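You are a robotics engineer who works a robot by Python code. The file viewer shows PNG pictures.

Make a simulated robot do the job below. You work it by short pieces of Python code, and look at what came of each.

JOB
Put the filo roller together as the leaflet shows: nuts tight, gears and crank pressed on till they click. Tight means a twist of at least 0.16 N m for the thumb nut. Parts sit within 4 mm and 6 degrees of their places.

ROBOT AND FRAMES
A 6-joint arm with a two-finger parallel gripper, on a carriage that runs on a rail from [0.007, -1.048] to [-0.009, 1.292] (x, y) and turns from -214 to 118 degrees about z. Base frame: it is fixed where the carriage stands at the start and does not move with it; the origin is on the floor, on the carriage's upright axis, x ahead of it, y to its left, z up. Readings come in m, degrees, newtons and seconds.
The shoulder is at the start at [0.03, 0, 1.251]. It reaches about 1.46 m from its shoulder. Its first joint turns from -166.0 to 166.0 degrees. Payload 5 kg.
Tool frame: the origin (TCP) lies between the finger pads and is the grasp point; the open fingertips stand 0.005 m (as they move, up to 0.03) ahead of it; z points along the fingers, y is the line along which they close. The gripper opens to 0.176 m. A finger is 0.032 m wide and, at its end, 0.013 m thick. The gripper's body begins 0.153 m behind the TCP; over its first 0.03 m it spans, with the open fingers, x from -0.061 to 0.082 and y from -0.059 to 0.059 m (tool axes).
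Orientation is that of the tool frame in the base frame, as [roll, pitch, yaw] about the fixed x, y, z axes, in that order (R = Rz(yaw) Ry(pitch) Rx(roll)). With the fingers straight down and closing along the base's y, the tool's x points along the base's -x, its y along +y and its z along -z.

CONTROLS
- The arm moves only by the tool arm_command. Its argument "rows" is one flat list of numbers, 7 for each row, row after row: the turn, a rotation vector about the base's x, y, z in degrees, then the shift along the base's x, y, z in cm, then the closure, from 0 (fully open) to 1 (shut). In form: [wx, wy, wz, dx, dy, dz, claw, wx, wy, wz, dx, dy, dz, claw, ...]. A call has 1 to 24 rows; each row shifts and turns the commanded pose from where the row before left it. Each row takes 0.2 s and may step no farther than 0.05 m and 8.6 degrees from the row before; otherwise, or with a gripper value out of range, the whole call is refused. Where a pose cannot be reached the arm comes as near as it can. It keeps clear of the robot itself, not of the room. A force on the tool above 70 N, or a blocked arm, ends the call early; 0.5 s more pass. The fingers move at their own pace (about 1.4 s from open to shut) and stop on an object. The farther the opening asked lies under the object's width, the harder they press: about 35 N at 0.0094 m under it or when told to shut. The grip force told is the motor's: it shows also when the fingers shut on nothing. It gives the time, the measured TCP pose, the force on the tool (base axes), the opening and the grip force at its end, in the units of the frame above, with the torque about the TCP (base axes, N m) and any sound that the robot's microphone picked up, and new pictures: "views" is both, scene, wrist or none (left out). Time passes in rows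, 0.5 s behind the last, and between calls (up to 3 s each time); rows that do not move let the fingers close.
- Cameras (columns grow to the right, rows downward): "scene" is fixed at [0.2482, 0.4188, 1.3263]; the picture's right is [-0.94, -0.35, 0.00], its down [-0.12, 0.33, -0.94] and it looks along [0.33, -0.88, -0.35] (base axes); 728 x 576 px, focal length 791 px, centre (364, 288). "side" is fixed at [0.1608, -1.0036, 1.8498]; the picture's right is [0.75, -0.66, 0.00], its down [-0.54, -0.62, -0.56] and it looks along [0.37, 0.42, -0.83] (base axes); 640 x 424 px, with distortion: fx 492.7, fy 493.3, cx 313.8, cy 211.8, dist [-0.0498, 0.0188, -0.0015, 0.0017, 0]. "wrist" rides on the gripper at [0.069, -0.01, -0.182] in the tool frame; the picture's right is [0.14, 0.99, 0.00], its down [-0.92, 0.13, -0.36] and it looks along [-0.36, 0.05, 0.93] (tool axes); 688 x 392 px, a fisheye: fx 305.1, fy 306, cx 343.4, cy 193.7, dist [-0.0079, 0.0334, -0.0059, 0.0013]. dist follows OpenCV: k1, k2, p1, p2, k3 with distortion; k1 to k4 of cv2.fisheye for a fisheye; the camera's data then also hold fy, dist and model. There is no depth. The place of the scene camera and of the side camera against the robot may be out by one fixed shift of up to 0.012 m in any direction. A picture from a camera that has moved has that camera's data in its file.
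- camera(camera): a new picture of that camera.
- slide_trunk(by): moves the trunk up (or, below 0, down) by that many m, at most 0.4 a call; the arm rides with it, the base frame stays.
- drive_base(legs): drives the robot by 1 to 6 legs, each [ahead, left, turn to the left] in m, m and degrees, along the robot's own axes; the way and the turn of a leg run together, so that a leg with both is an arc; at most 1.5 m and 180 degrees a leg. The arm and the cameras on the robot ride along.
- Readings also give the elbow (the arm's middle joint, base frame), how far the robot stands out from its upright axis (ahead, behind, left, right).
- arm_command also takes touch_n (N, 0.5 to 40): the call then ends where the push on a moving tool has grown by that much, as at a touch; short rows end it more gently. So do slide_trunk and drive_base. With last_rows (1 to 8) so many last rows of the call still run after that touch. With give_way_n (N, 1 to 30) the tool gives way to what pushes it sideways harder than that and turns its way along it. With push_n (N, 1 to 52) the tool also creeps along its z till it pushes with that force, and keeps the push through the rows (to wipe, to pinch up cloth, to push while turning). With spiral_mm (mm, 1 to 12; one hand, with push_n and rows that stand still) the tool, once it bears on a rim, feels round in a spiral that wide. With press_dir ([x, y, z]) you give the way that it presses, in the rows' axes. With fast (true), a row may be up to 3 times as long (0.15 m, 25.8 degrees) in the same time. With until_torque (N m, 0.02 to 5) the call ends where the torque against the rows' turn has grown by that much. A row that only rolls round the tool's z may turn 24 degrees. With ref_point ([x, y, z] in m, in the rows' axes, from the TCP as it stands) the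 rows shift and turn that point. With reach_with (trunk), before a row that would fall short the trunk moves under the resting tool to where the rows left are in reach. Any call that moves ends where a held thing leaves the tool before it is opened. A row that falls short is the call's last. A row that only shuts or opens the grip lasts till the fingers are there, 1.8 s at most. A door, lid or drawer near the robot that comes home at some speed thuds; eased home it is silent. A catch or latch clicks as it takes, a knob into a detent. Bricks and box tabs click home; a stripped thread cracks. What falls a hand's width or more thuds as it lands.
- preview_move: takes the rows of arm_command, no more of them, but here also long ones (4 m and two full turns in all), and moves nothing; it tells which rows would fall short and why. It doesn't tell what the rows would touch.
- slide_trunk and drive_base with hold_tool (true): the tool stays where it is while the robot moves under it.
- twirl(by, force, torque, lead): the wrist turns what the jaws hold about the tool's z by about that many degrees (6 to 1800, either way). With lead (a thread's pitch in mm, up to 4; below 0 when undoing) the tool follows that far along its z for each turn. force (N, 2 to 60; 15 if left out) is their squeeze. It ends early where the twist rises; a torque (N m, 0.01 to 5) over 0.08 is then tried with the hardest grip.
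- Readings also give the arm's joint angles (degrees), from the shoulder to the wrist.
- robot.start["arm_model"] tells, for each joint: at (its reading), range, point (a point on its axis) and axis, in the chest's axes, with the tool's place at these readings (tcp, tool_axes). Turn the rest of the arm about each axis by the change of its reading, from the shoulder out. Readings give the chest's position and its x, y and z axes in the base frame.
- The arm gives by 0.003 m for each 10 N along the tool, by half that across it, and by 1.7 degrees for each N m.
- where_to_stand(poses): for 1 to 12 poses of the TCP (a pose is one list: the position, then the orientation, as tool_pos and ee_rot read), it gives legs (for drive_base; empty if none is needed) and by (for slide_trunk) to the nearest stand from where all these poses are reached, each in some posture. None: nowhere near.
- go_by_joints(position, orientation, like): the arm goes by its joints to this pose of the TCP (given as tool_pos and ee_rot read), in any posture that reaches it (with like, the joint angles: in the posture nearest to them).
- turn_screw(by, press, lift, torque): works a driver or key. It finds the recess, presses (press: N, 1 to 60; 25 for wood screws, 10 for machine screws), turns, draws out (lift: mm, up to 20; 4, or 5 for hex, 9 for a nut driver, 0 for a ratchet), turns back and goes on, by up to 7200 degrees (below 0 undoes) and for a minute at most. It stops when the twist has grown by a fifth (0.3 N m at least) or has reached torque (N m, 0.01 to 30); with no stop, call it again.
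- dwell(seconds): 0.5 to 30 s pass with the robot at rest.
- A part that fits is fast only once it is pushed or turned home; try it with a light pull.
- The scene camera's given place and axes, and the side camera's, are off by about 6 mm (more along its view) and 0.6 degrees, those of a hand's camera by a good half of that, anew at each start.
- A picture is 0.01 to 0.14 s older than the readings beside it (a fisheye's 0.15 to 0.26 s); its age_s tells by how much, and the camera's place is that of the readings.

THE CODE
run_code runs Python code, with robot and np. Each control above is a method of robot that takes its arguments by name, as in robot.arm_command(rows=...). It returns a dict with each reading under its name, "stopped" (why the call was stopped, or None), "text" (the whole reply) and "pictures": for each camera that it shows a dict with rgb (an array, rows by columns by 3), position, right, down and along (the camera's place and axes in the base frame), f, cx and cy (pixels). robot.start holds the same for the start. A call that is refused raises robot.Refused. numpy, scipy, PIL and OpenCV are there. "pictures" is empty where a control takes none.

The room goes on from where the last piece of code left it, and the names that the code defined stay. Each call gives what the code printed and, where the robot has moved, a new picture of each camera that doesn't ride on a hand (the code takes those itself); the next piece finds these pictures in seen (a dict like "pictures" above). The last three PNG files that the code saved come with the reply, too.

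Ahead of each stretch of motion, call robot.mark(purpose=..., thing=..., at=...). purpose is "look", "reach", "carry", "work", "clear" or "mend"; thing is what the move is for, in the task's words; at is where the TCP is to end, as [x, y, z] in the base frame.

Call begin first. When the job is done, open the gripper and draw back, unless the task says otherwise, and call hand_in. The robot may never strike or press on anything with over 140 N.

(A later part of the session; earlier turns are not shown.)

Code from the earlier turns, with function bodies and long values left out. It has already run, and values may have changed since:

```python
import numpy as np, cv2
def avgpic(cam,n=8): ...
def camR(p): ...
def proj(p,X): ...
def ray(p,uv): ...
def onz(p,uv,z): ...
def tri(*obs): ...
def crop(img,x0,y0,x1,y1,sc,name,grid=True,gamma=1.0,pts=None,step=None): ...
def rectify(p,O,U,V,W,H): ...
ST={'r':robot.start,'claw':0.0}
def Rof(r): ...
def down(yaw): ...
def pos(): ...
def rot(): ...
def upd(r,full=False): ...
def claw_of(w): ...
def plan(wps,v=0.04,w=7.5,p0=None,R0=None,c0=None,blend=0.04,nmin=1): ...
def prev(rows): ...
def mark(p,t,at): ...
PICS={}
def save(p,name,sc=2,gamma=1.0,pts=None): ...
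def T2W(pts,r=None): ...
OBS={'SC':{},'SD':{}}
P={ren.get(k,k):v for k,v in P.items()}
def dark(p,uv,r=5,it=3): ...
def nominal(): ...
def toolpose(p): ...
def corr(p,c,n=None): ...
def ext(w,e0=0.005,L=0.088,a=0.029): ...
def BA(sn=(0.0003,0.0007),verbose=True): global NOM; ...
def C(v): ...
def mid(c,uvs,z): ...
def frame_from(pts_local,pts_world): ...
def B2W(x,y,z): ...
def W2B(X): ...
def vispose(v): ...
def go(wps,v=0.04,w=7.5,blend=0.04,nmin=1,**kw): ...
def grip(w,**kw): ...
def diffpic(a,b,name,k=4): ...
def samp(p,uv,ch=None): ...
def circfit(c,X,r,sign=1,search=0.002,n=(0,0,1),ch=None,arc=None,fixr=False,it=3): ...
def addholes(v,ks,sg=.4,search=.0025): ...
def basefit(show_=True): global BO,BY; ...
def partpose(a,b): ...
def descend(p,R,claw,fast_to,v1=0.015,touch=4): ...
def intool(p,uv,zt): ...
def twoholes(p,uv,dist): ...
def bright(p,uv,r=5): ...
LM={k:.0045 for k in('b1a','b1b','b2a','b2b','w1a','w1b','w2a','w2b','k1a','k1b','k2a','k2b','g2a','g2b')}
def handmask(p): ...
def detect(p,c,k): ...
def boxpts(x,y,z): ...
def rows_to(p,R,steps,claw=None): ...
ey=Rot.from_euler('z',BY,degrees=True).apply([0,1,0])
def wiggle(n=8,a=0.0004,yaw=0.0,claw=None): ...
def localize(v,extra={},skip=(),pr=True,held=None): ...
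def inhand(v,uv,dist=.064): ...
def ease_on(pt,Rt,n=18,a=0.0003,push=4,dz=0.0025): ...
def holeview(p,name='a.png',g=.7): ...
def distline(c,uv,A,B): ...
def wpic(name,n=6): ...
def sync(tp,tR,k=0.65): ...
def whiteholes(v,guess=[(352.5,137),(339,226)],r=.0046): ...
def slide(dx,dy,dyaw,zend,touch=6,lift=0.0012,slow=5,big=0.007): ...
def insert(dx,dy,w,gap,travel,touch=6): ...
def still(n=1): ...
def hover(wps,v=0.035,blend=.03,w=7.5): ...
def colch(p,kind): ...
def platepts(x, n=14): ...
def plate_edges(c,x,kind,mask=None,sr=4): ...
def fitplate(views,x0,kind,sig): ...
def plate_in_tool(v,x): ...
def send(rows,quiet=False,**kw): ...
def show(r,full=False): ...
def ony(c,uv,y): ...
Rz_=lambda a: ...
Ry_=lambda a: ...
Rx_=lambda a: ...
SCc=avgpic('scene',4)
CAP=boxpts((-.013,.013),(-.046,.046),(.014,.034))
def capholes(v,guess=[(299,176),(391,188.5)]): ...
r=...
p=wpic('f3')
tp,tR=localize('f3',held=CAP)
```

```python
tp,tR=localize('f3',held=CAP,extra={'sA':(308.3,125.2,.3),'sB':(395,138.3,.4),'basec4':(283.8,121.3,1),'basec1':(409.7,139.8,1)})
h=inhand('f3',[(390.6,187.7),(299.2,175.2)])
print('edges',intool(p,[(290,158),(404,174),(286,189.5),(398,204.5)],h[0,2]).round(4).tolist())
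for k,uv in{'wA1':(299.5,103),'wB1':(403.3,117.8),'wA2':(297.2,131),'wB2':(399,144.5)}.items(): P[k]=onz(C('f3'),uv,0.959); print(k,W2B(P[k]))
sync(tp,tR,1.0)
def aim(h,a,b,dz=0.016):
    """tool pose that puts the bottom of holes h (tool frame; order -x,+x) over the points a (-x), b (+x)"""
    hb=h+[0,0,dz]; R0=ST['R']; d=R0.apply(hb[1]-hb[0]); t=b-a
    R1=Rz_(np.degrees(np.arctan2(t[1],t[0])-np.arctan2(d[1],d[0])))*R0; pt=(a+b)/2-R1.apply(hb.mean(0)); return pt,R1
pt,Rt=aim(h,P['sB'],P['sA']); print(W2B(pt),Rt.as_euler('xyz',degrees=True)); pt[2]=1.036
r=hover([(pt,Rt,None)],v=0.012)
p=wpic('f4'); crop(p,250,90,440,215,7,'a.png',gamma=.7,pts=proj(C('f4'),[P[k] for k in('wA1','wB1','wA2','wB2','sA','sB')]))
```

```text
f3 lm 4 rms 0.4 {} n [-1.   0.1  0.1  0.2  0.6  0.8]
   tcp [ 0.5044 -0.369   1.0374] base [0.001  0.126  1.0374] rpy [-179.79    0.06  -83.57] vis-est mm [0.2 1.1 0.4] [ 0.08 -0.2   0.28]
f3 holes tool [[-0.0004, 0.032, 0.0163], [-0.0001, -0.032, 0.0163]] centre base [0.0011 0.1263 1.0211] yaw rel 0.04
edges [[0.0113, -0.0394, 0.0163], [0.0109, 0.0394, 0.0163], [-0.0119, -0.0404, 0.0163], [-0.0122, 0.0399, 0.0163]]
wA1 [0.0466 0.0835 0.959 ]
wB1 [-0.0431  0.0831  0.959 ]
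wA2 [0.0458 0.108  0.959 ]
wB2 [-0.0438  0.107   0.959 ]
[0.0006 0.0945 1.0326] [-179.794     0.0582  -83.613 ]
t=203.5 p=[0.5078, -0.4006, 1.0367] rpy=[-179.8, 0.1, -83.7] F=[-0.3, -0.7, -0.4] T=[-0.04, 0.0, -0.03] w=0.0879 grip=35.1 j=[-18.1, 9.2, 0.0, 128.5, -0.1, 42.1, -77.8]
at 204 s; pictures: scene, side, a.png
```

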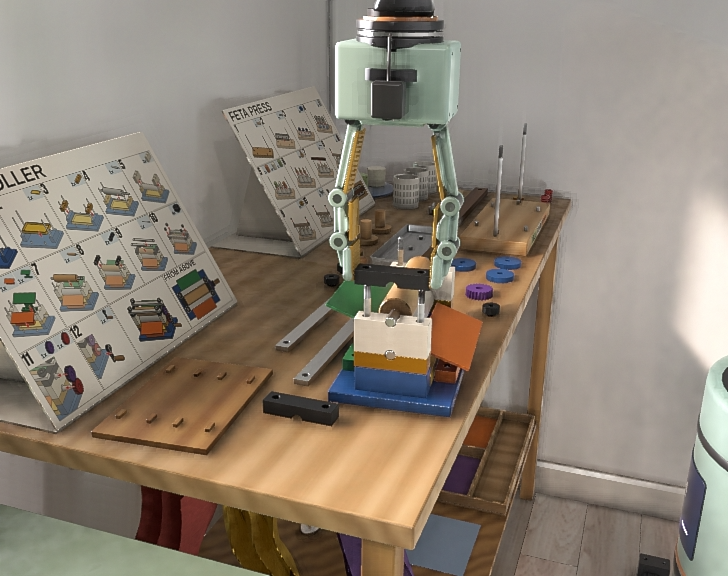

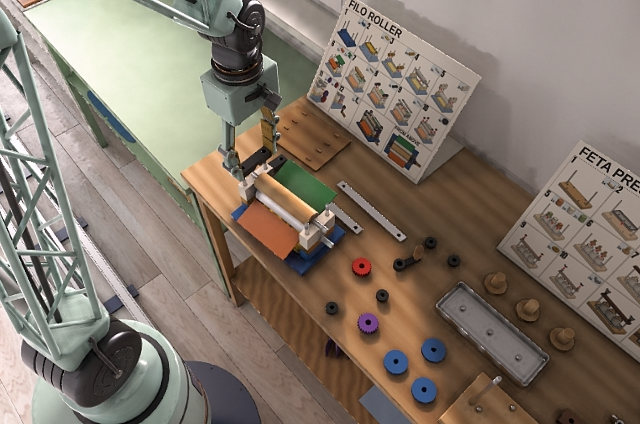

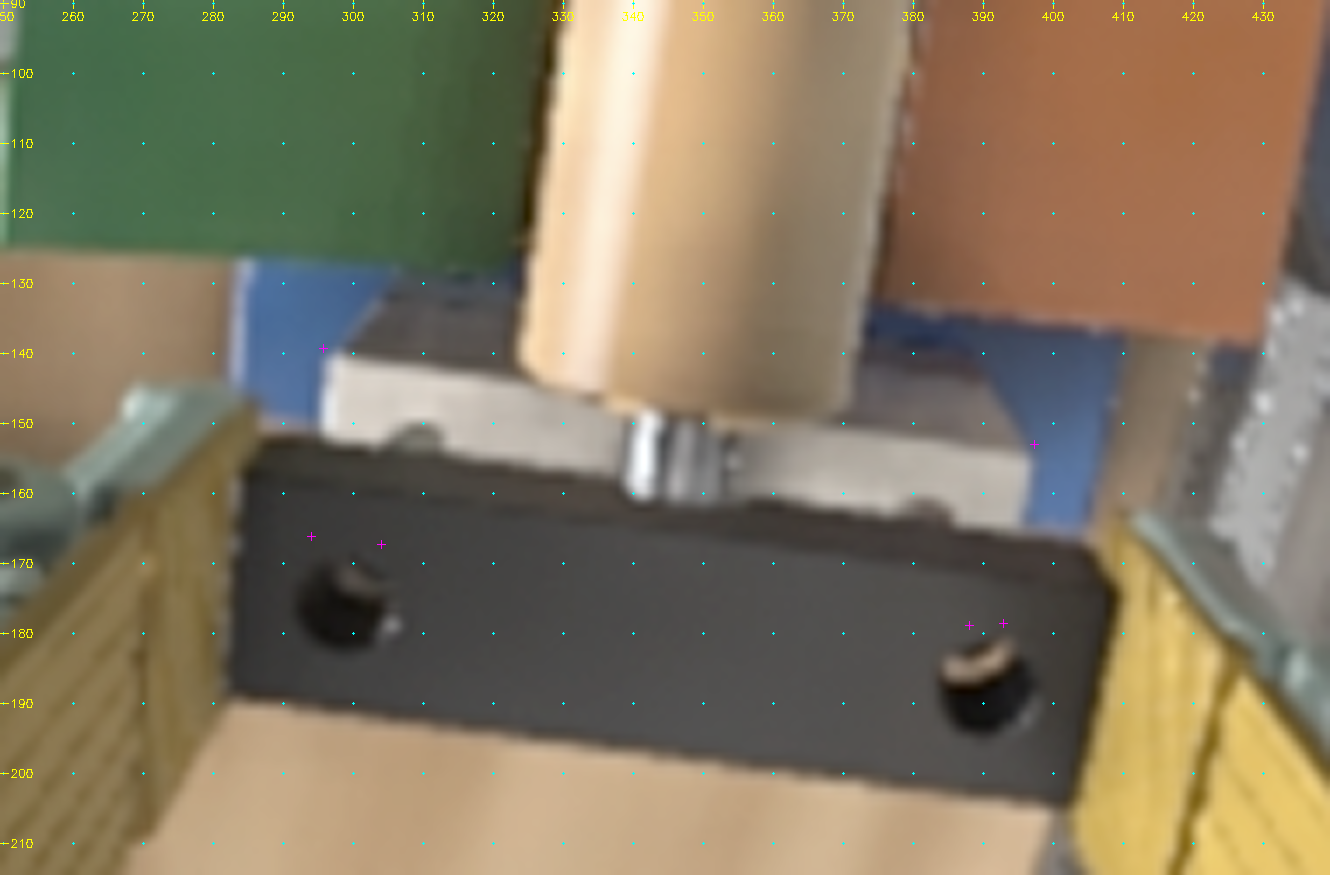

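```python
tp,tR=localize('f4',held=CAP,extra={'wA1':(296,139.8,.3),'wB1':(397.2,154.3,.3)})
sync(tp,tR,1.0); pt,Rt=aim(h,P['sB'],P['sA']); d=W2B(pt)-W2B(tp); w=np.degrees((Rt*tR.inv()).as_rotvec()); print(d,w)
assert np.abs(d[:2]).max()<0.002
r=insert(d[0],d[1],w*.8,-d[2],0.0413,touch=6)
```

```text
f4 lm 3 rms 0.22 {} n [ 0.3 -0.6 -0.1 -0.1  0.   1.2]
   tcp [ 0.5085 -0.4009  1.0361] base [0.0017 0.0938 1.0361] rpy [-179.86    0.    -83.65] vis-est mm [ 1.1 -0.6  0.1] [-0.06  0.06 -0.03]
[-0.001   0.0007 -0.0035] [-0.      0.      0.0322]
t=207.9 p=[0.5068, -0.4013, 0.9942] rpy=[-179.7, 0.1, -83.7] F=[-0.3, 0.4, 0.0] T=[0.02, -0.03, 0.0] w=0.0878 grip=34.3 j=[-18.1, 12.1, 0.0, 131.3, 0.0, 36.3, -77.8] STOP
   > stopped in row 19: the force on the tool changed by as much as was asked; the commanded pose now lies on the row's line, as far along as the tool got
at 208 s; pictures: scene, side
```

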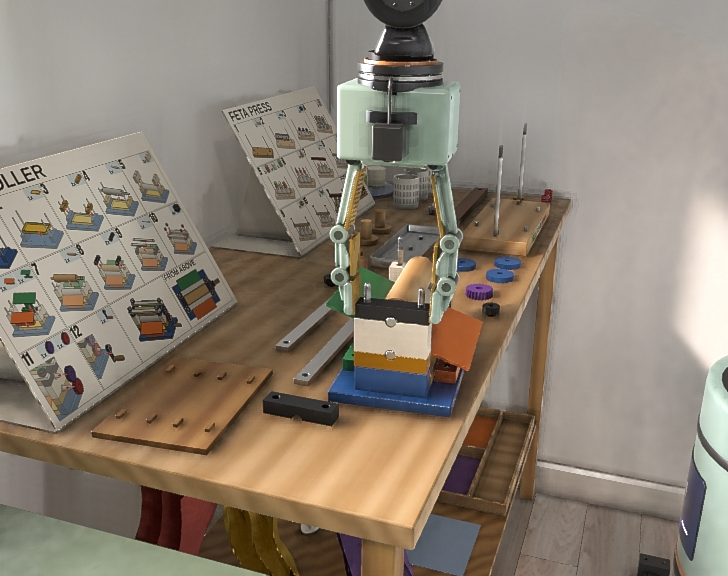

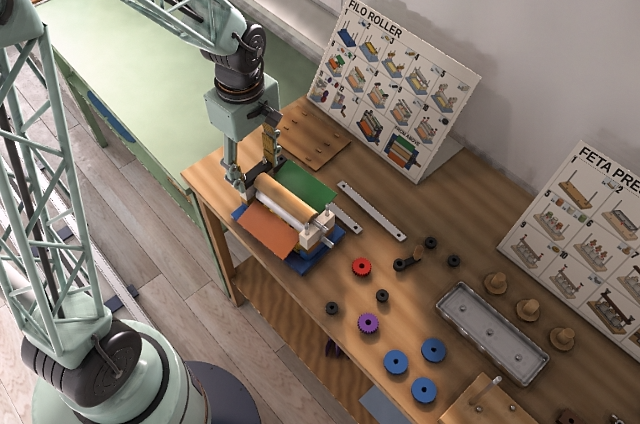

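```python
SCc=avgpic('scene',4); crop(SCc,335,275,450,345,8,'b.png',gamma=.7)
print(ony(C(SCc),[(354,318.3),(427.5,325.3)],.107))
assert ST['r']['tool_pos'][2]<0.996
mark('clear','black bearing cap',B2W(0,0.095,1.04))
ST['p']=np.r_[pt[:2],ST['p'][2]]
r=grip(0.100,quiet=True)
g,gy=partpose('k2a','k2b')
mark('reach','second black bearing cap',(g[0],g[1],0.883))
r=hover([(ST['p']+[0,0,0.055],None,None),((g[0],g[1],1.02),down(270+gy),None),((g[0],g[1],0.91),None,None)],v=0.033,blend=.02)
p=wpic('g1'); tp,tR=localize('g1')
crop(p,200,90,480,260,3,'a.png',gamma=.6,pts=proj(C('g1'),[P['k2a'],P['k2b']]))
```

```text
[[ 0.0436  0.107   0.9595]
 [-0.0434  0.107   0.9604]]
t=211.0 p=[0.5968, -0.3336, 0.9114] rpy=[179.5, 0.0, -90.1] F=[-0.1, 0.3, -0.5] T=[0.03, 0.04, 0.02] w=0.0996 grip=0.0 j=[-21.3, 25.6, 0.0, 122.4, 0.3, 32.3, -68.6] 
g1 lm 3 rms 0.18 {} n [-0.7 -0.1  1.6  0.1  0.5 -0.2]
   tcp [ 0.5967 -0.3342  0.9111] base [0.0965 0.1508 0.9111] rpy [179.53   0.05 -89.97] vis-est mm [-1.  -0.6  1.1] [ 0.05  0.47 -0.26]
at 211 s; pictures: scene, side, b.png, a.png
```

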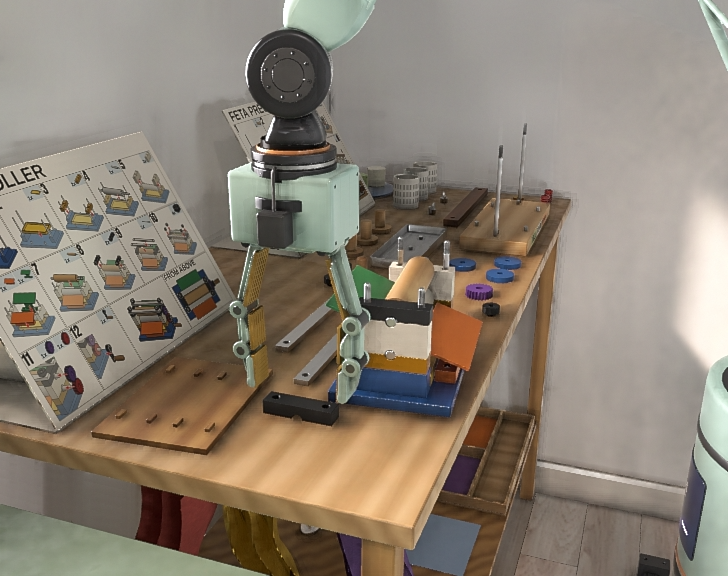

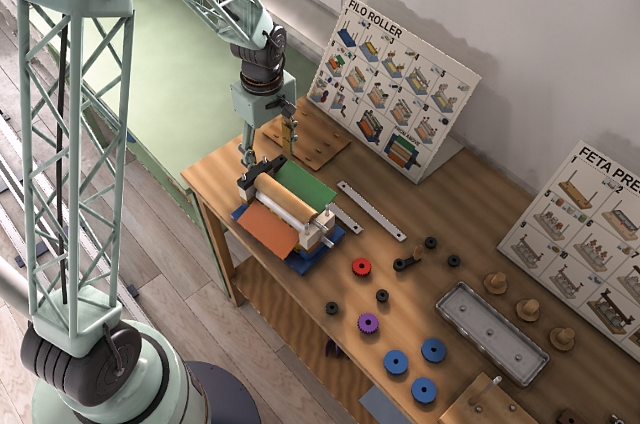

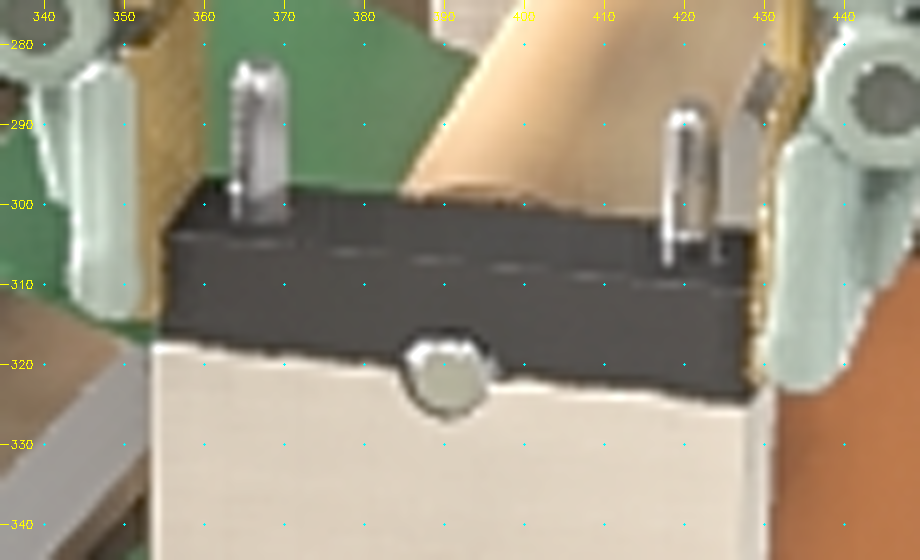

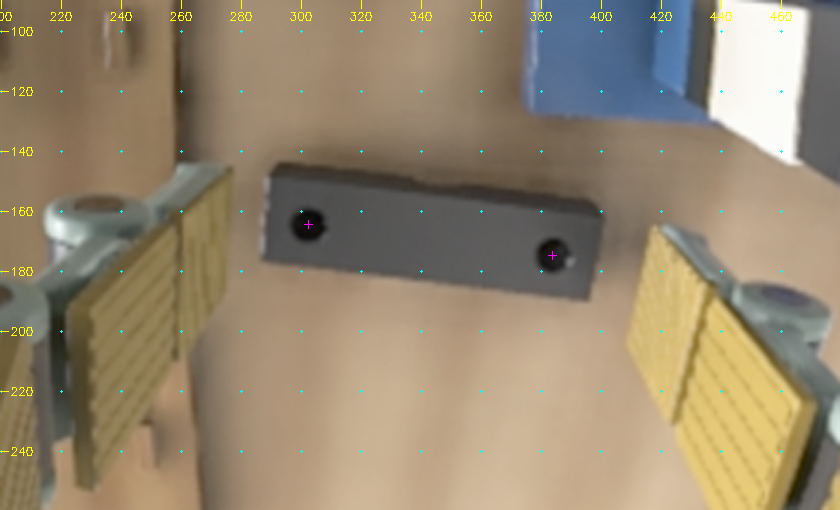

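```python
print(LM)
save(PICS['g1'],'g1.png')
save(PICS['f2'],'f2.png')
save(PICS['f3'],'f3.png')
```

```text
{'b1a': 0.0045, 'b1b': 0.0045, 'b2a': 0.0045, 'b2b': 0.0045, 'k2a': 0.0045, 'k2b': 0.0045, 'red': 0.006, 'purple': 0.006, 'crankhub': 0.006, 'd1': 0.0045, 'd2': 0.0045, 'd3': 0.0045, 'nutA': 0.0042, 'nutB': 0.0042, 'nutC': 0.0042, 'nutD': 0.0042}
at 211 s; pictures: g1.png, f2.png, f3.png
```

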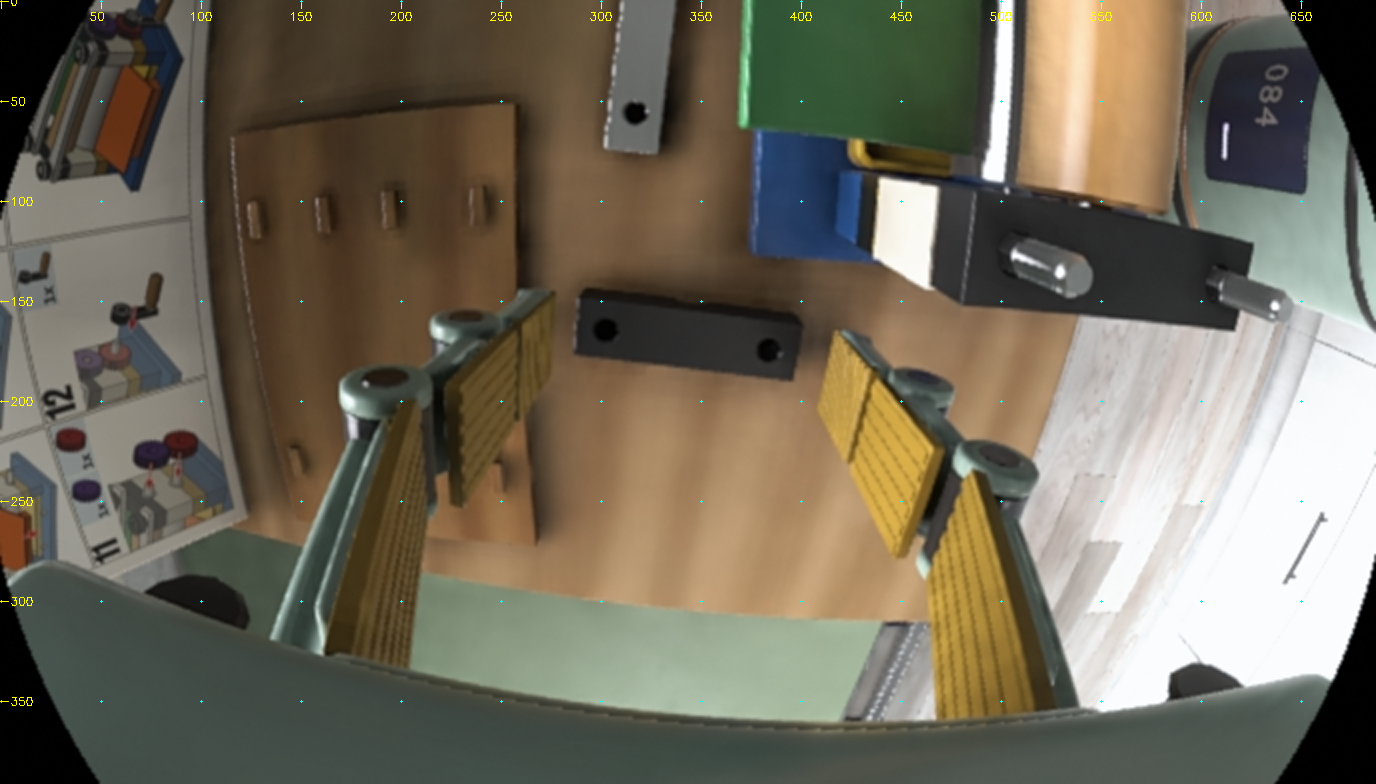

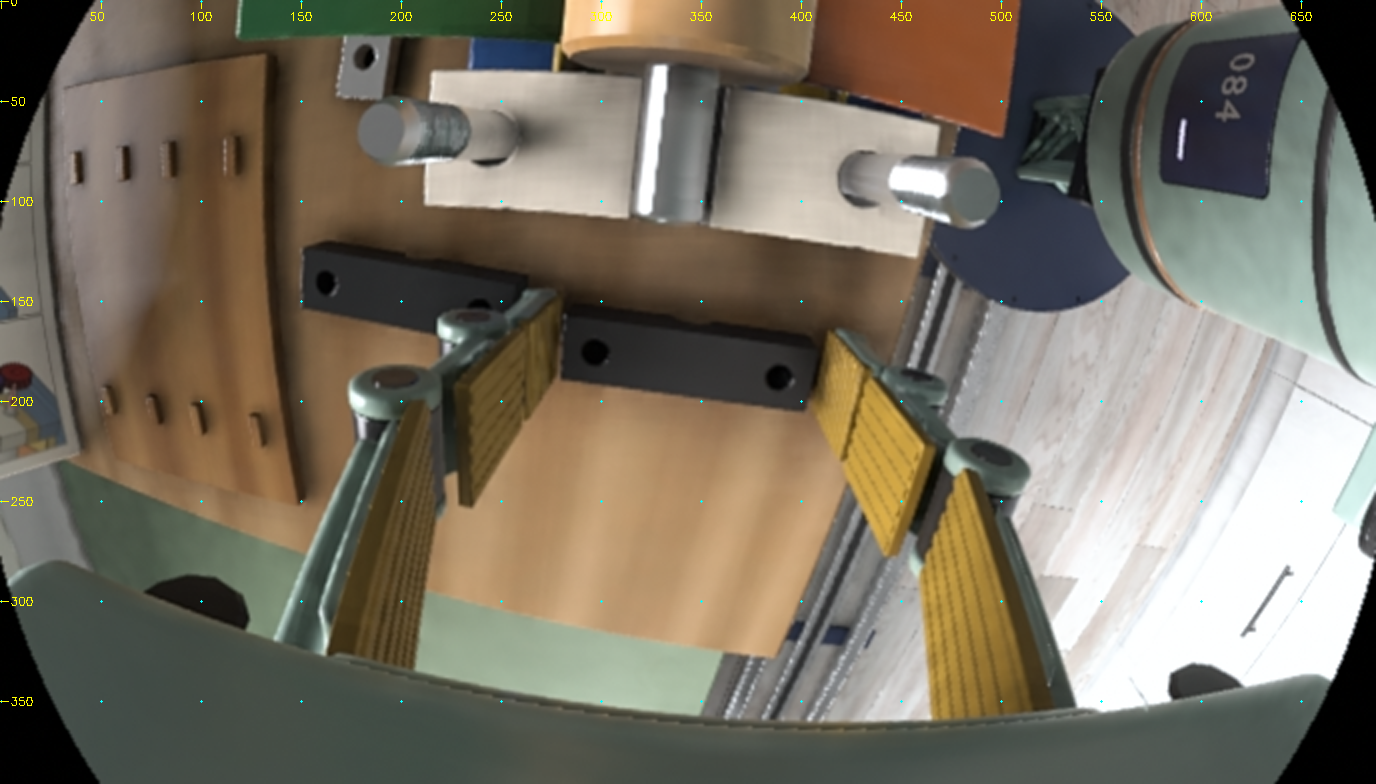

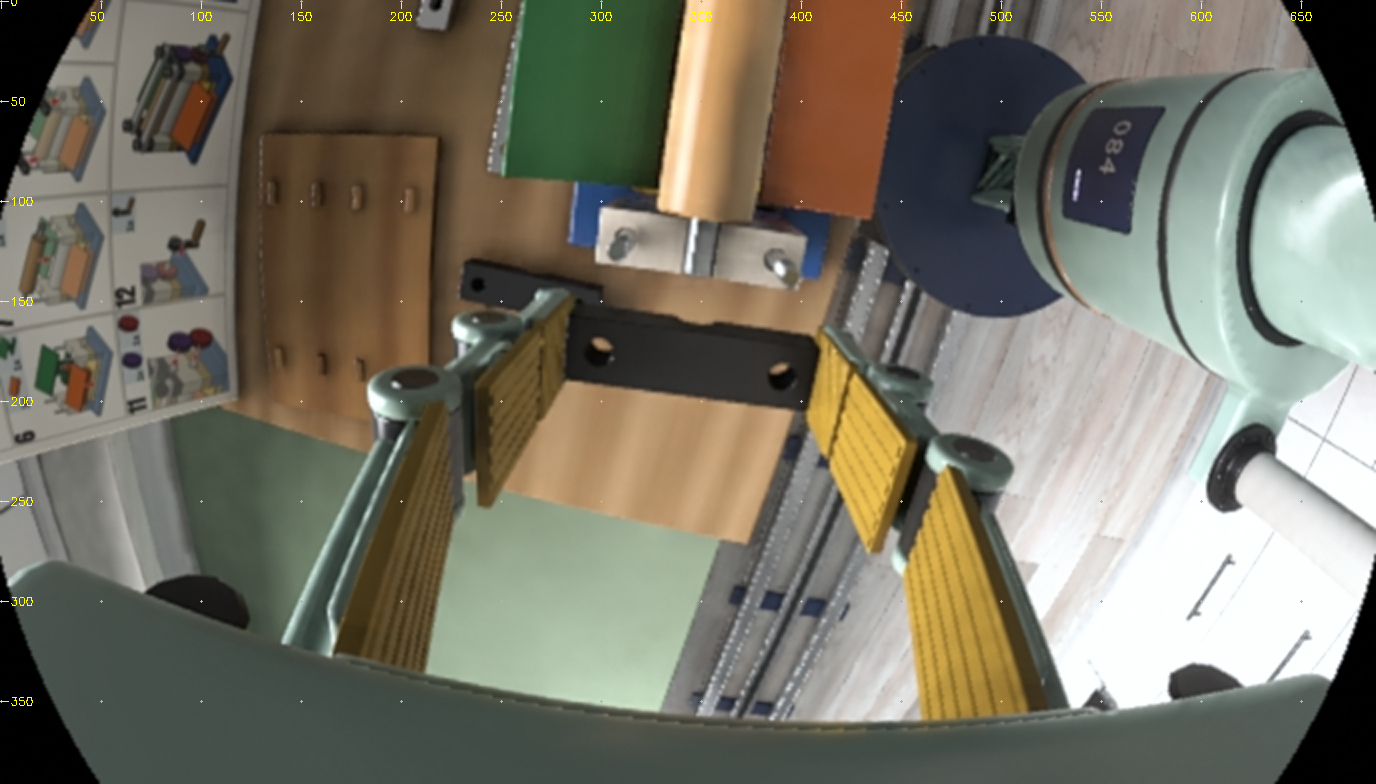

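```python
sync(tp,tR)
tgt=np.array([g[0],g[1],0.8835])
mark('reach','black cap',tgt)
r=send(rows_to(tgt,down(270+gy),[.004,.005,.005,.005,.004,.003,.002],claw=claw_of(0.096)),touch_n=4)
if not r['stopped']:
    wpic('g2',3)
    r=grip(0.074)
    p=wpic('g3'); save(p,'g3.png',gamma=.7)
```

```text
t=212.8 p=[0.5966, -0.3326, 0.8821] rpy=[-179.7, -0.3, -90.1] F=[-0.2, 0.3, -0.4] T=[0.0, 0.04, -0.02] w=0.0959 grip=0.1 j=[-21.6, 27.6, 0.0, 123.7, -0.7, 28.5, -67.4] 
t=213.6 p=[0.5967, -0.3326, 0.8819] rpy=[-179.8, -0.3, -90.1] F=[0.0, 0.5, 0.7] T=[0.0, -0.02, -0.03] w=0.0881 grip=34.6 j=[-21.6, 27.6, 0.0, 123.7, -0.7, 28.5, -67.4] 
   > mean force: [-0.01, -0.15, 0.38]
at 214 s; pictures: scene, side, g3.png
```

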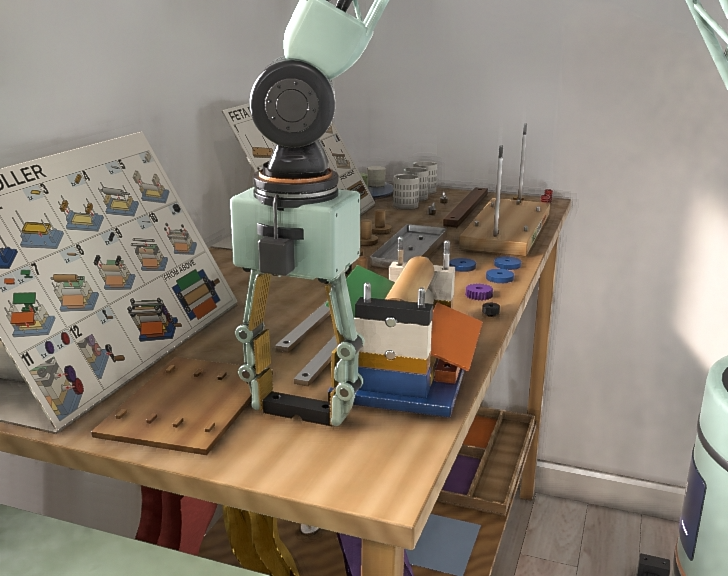

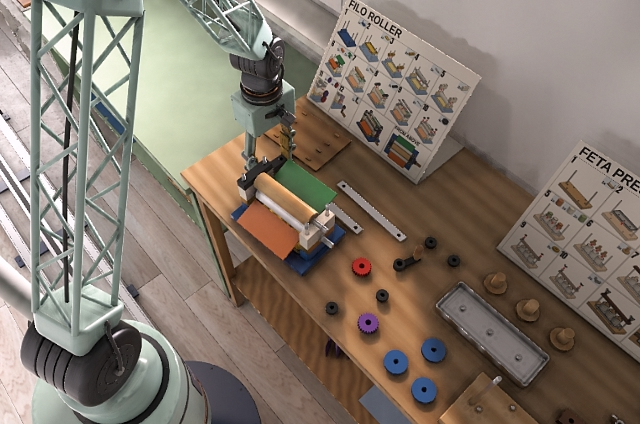

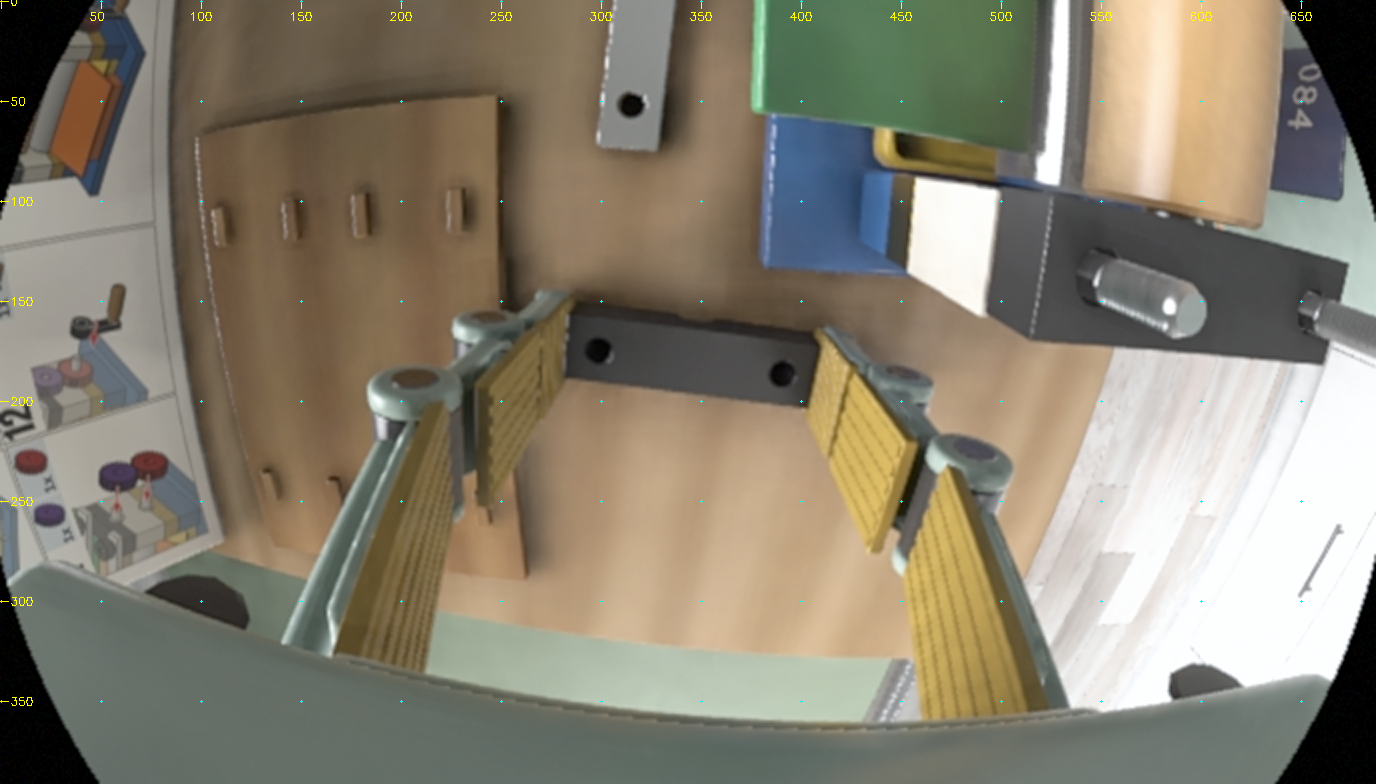

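```python
LM.pop('k2a');LM.pop('k2b')
p=PICS['g3']
uv=[dark(p,(391,187),r=9),dark(p,(299,175),r=9)]; print(uv)
h=twoholes(p,uv,.064); print(h)
pt,R1=aim(h,P['sD'],P['sC']); print(pt,R1.as_euler('xyz',degrees=True))
stop=pt+0.028*ey; stop[2]=1.040
mark('carry','black cap',[pt[0],pt[1],0.993])
wps=[(np.array([0.600,-0.336,1.035]),None,None),(np.array([0.575,-0.42,1.056]),None,None),(stop+0.05*ey+[0,0,.01],R1,None),(stop,R1,None)]
prev(plan(wps,0.035,p0=ST['p'],R0=ST['R'],blend=.04))
```

```text
[(np.float64(390.5468337021805), np.float64(186.39370657446761)), (np.float64(298.4140460681962), np.float64(174.62556611321682))]
[[ 0.001   0.0316  0.0152]
 [ 0.0006 -0.0324  0.0152]]
[ 0.5272 -0.5878  1.0315] [180.       0.     -84.1546]
every row is in reach
at 214 s; pictures: scene, side
```

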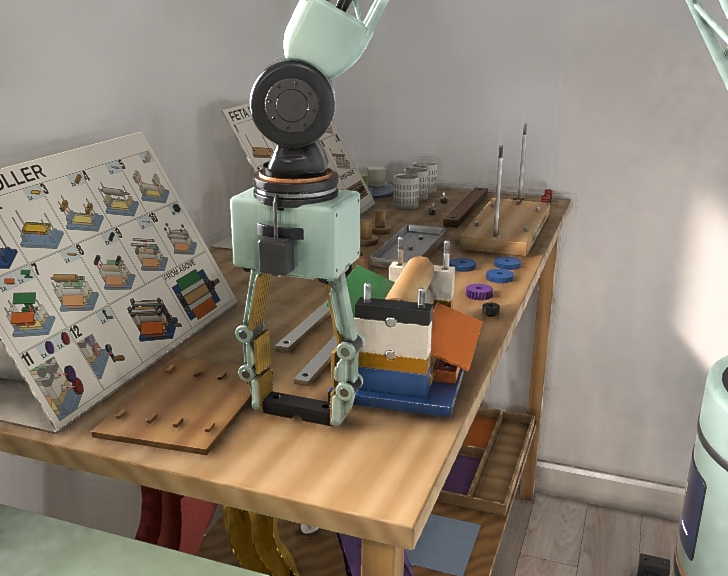

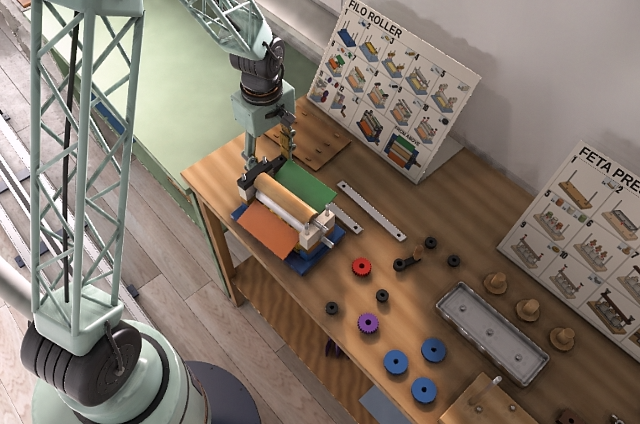

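```python
wps[0]=(np.array([0.598,-0.334,1.045]),None,None)
r=hover(wps,v=0.038,blend=.045)
p=wpic('g4')
tp,tR=localize('g4',held=CAP)
save(p,'g4.png',gamma=.8,pts=proj(C('g4'),np.array([P['sC'],P['sD']])))
```

```text
t=216.7 p=[0.5223, -0.558, 1.0397] rpy=[-179.8, -0.1, -84.3] F=[-0.1, 0.9, 0.4] T=[0.0, -0.01, -0.02] w=0.0881 grip=35.1 j=[0.4, 8.2, 0.0, 129.3, -0.1, 42.3, -95.8] 
g4 lm 4 rms 0.33 {'nutA': [-0.1, 0.9]} n [-0.4  0.9 -0.5  0.8  0.4 -0.1]
   tcp [ 0.5235 -0.5586  1.0396] base [-0.0003 -0.0645  1.0396] rpy [-179.75   -0.04  -84.15] vis-est mm [-0.8  1.4 -0.4] [-0.01 -0.25  0.01]
at 217 s; pictures: scene, side, g4.png
```

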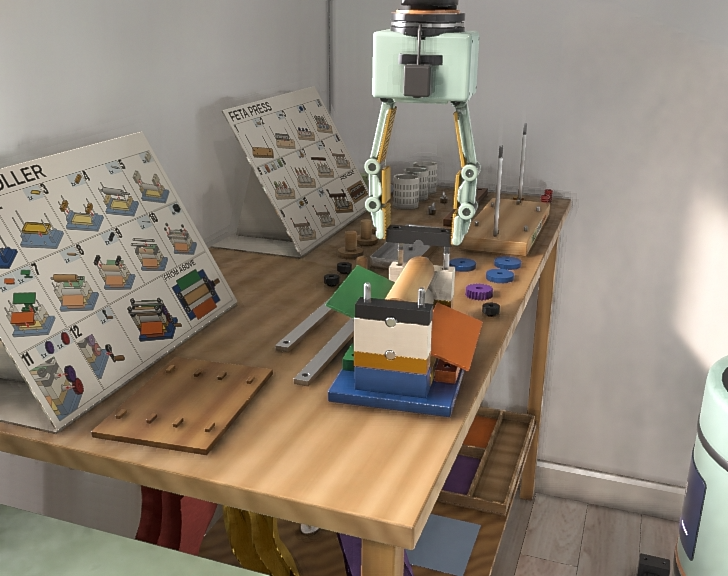

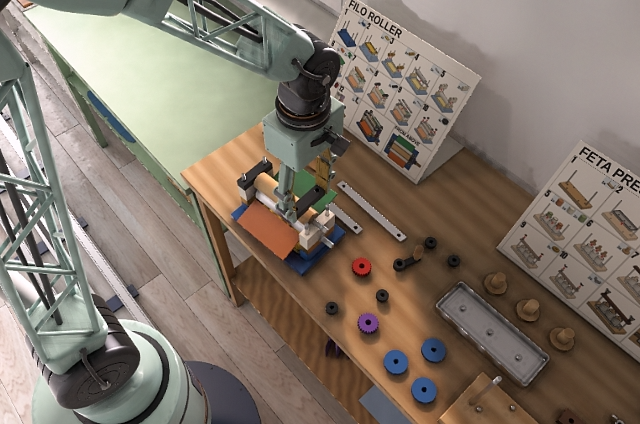

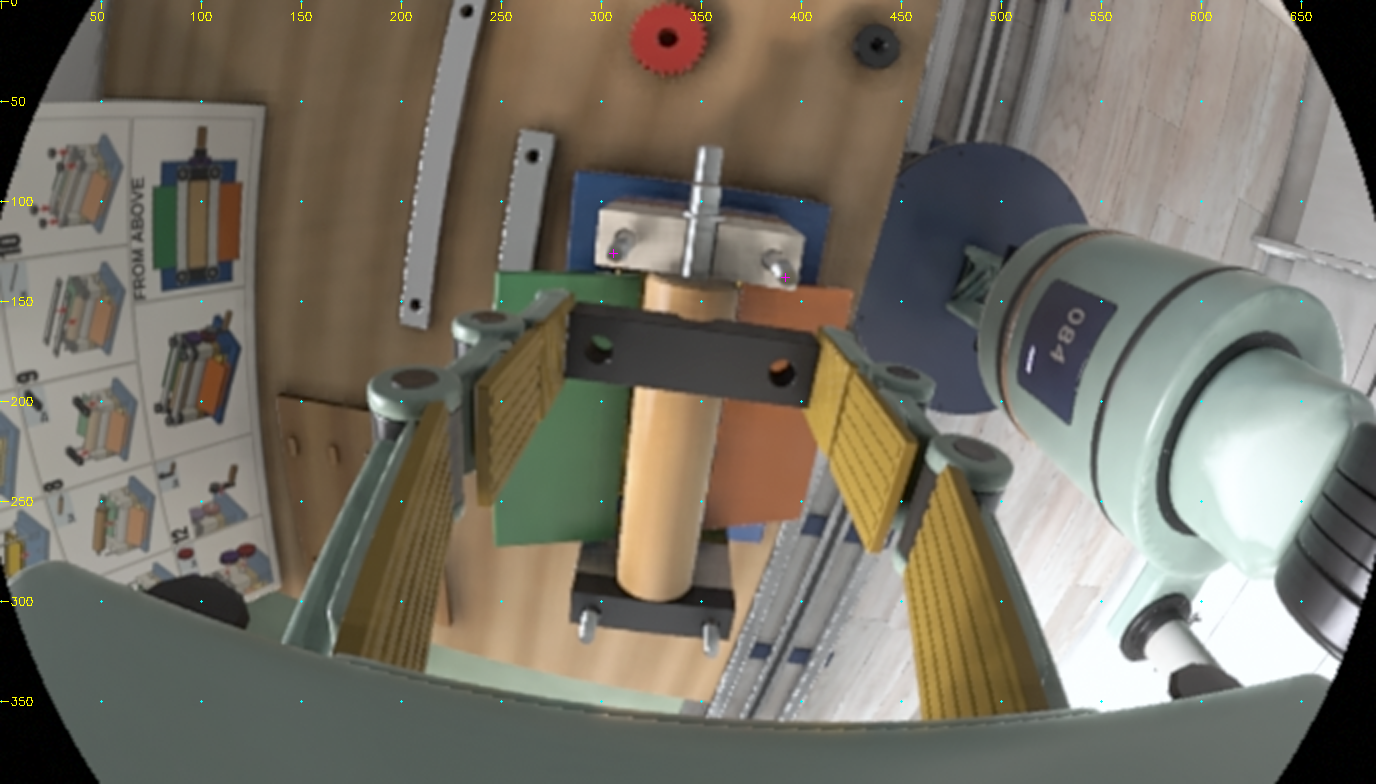

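```python
c=C('g4'); pr=proj(c,np.array([P['sC'],P['sD'],P['sA'],P['sB']])); print(pr)
crop(PICS['g4'],285,90,415,200,10,'c1.png',pts=pr[:2])
crop(PICS['g4'],275,280,385,340,10,'c2.png',pts=pr[2:])
```

```text
[[306.2807 126.3568]
 [392.3932 138.0121]
 [291.5763 318.3139]
 [354.2947 325.4534]]
at 217 s; pictures: c1.png, c2.png
```

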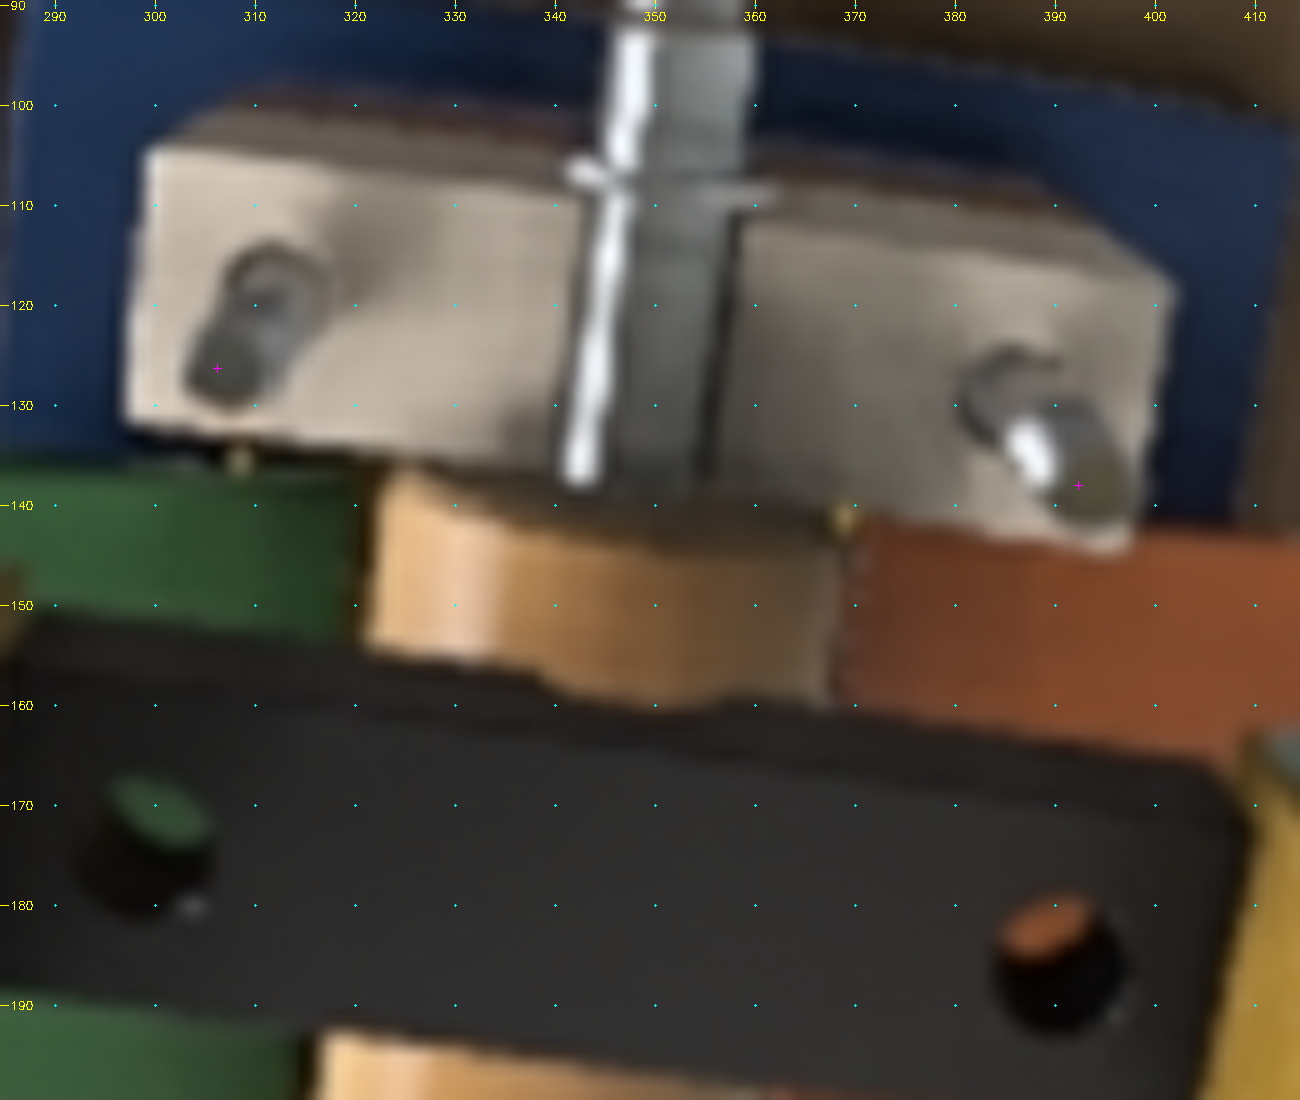

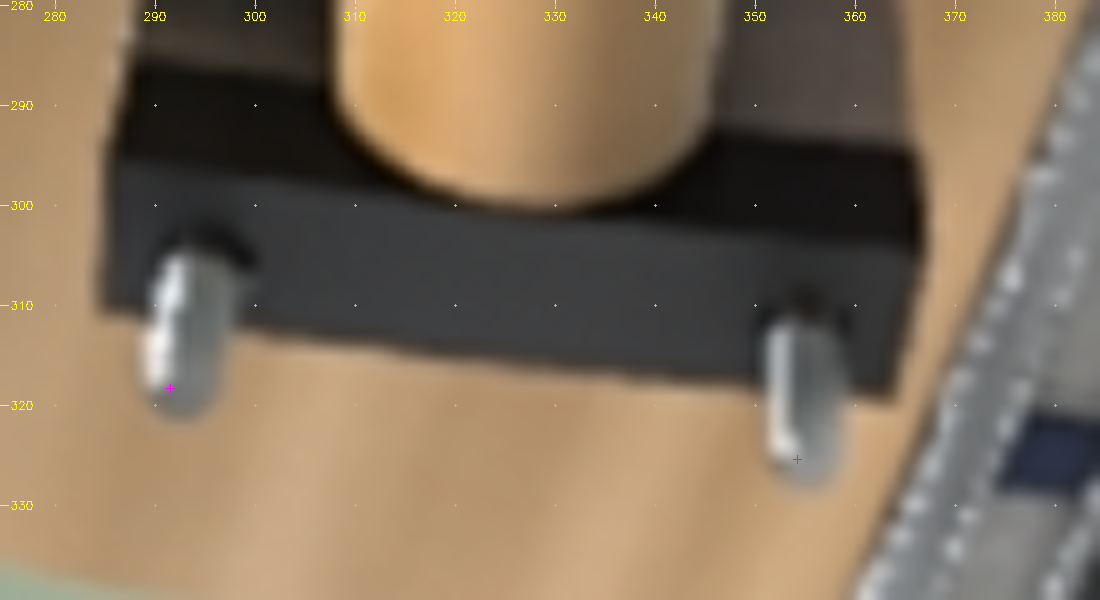

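```python
ex_={'sC':(307.0,126.2,.2),'sD':(393.3,138.0,.2),'sA':(292.6,318.4,.5),'sB':(355.3,325.8,.5)}
tp,tR=localize('g4',extra=ex_,held=CAP)
c=C('g4')
P['wC1']=onz(c,(298.9,103.7),0.959); P['wD1']=onz(c,(402.3,117.6),0.959)
print(W2B(P['wC1']),W2B(P['wD1']))
sync(tp,tR)
pt,R1=aim(h,P['sD'],P['sC']); print(pt)
r=hover([(np.array([pt[0],pt[1],1.0365]),R1,None)],v=0.012)
p=wpic('g5'); tp,tR=localize('g5',held=CAP)
c=C('g5'); pr=proj(c,np.array([P['wC1'],P['wD1'],P['sC'],P['sD']])); print(pr)
crop(PICS['g5'],275,110,415,210,9,'c1.png',pts=pr,gamma=.7)
```

```text
g4 lm 8 rms 0.25 {} n [ 0.4  1.2 -0.9  0.4  1.7 -1.3]
   tcp [ 0.5241 -0.5583  1.0393] base [ 0.0003 -0.0643  1.0393] rpy [-179.83   -0.05  -84.21] vis-est mm [-0.1  1.7 -0.7] [-0.03 -0.17 -0.05]
[ 0.0461 -0.1066  0.959 ] [-0.0438 -0.1067  0.959 ]
[ 0.5272 -0.5878  1.0315]
t=218.1 p=[0.5263, -0.5895, 1.0373] rpy=[-179.8, -0.1, -84.3] F=[-0.5, -0.8, -0.9] T=[0.0, 0.03, -0.01] w=0.0881 grip=34.7 j=[3.8, 8.7, 0.0, 129.1, -0.1, 41.9, -99.2] 
g5 lm 4 rms 0.13 {} n [ 0.5 -0.   0.2  0.  -0.5 -0.2]
   tcp [ 0.5265 -0.5882  1.0363] base [-0.0005 -0.0943  1.0363] rpy [-179.73   -0.04  -84.19] vis-est mm [-0.7 -0.4 -0.2] [ 0.01 -0.16 -0.03]
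[[294.1948 138.0383]
 [396.1624 151.3727]
 [301.5392 166.2383]
 [385.8223 177.163 ]]
at 218 s; pictures: scene, side, c1.png
```

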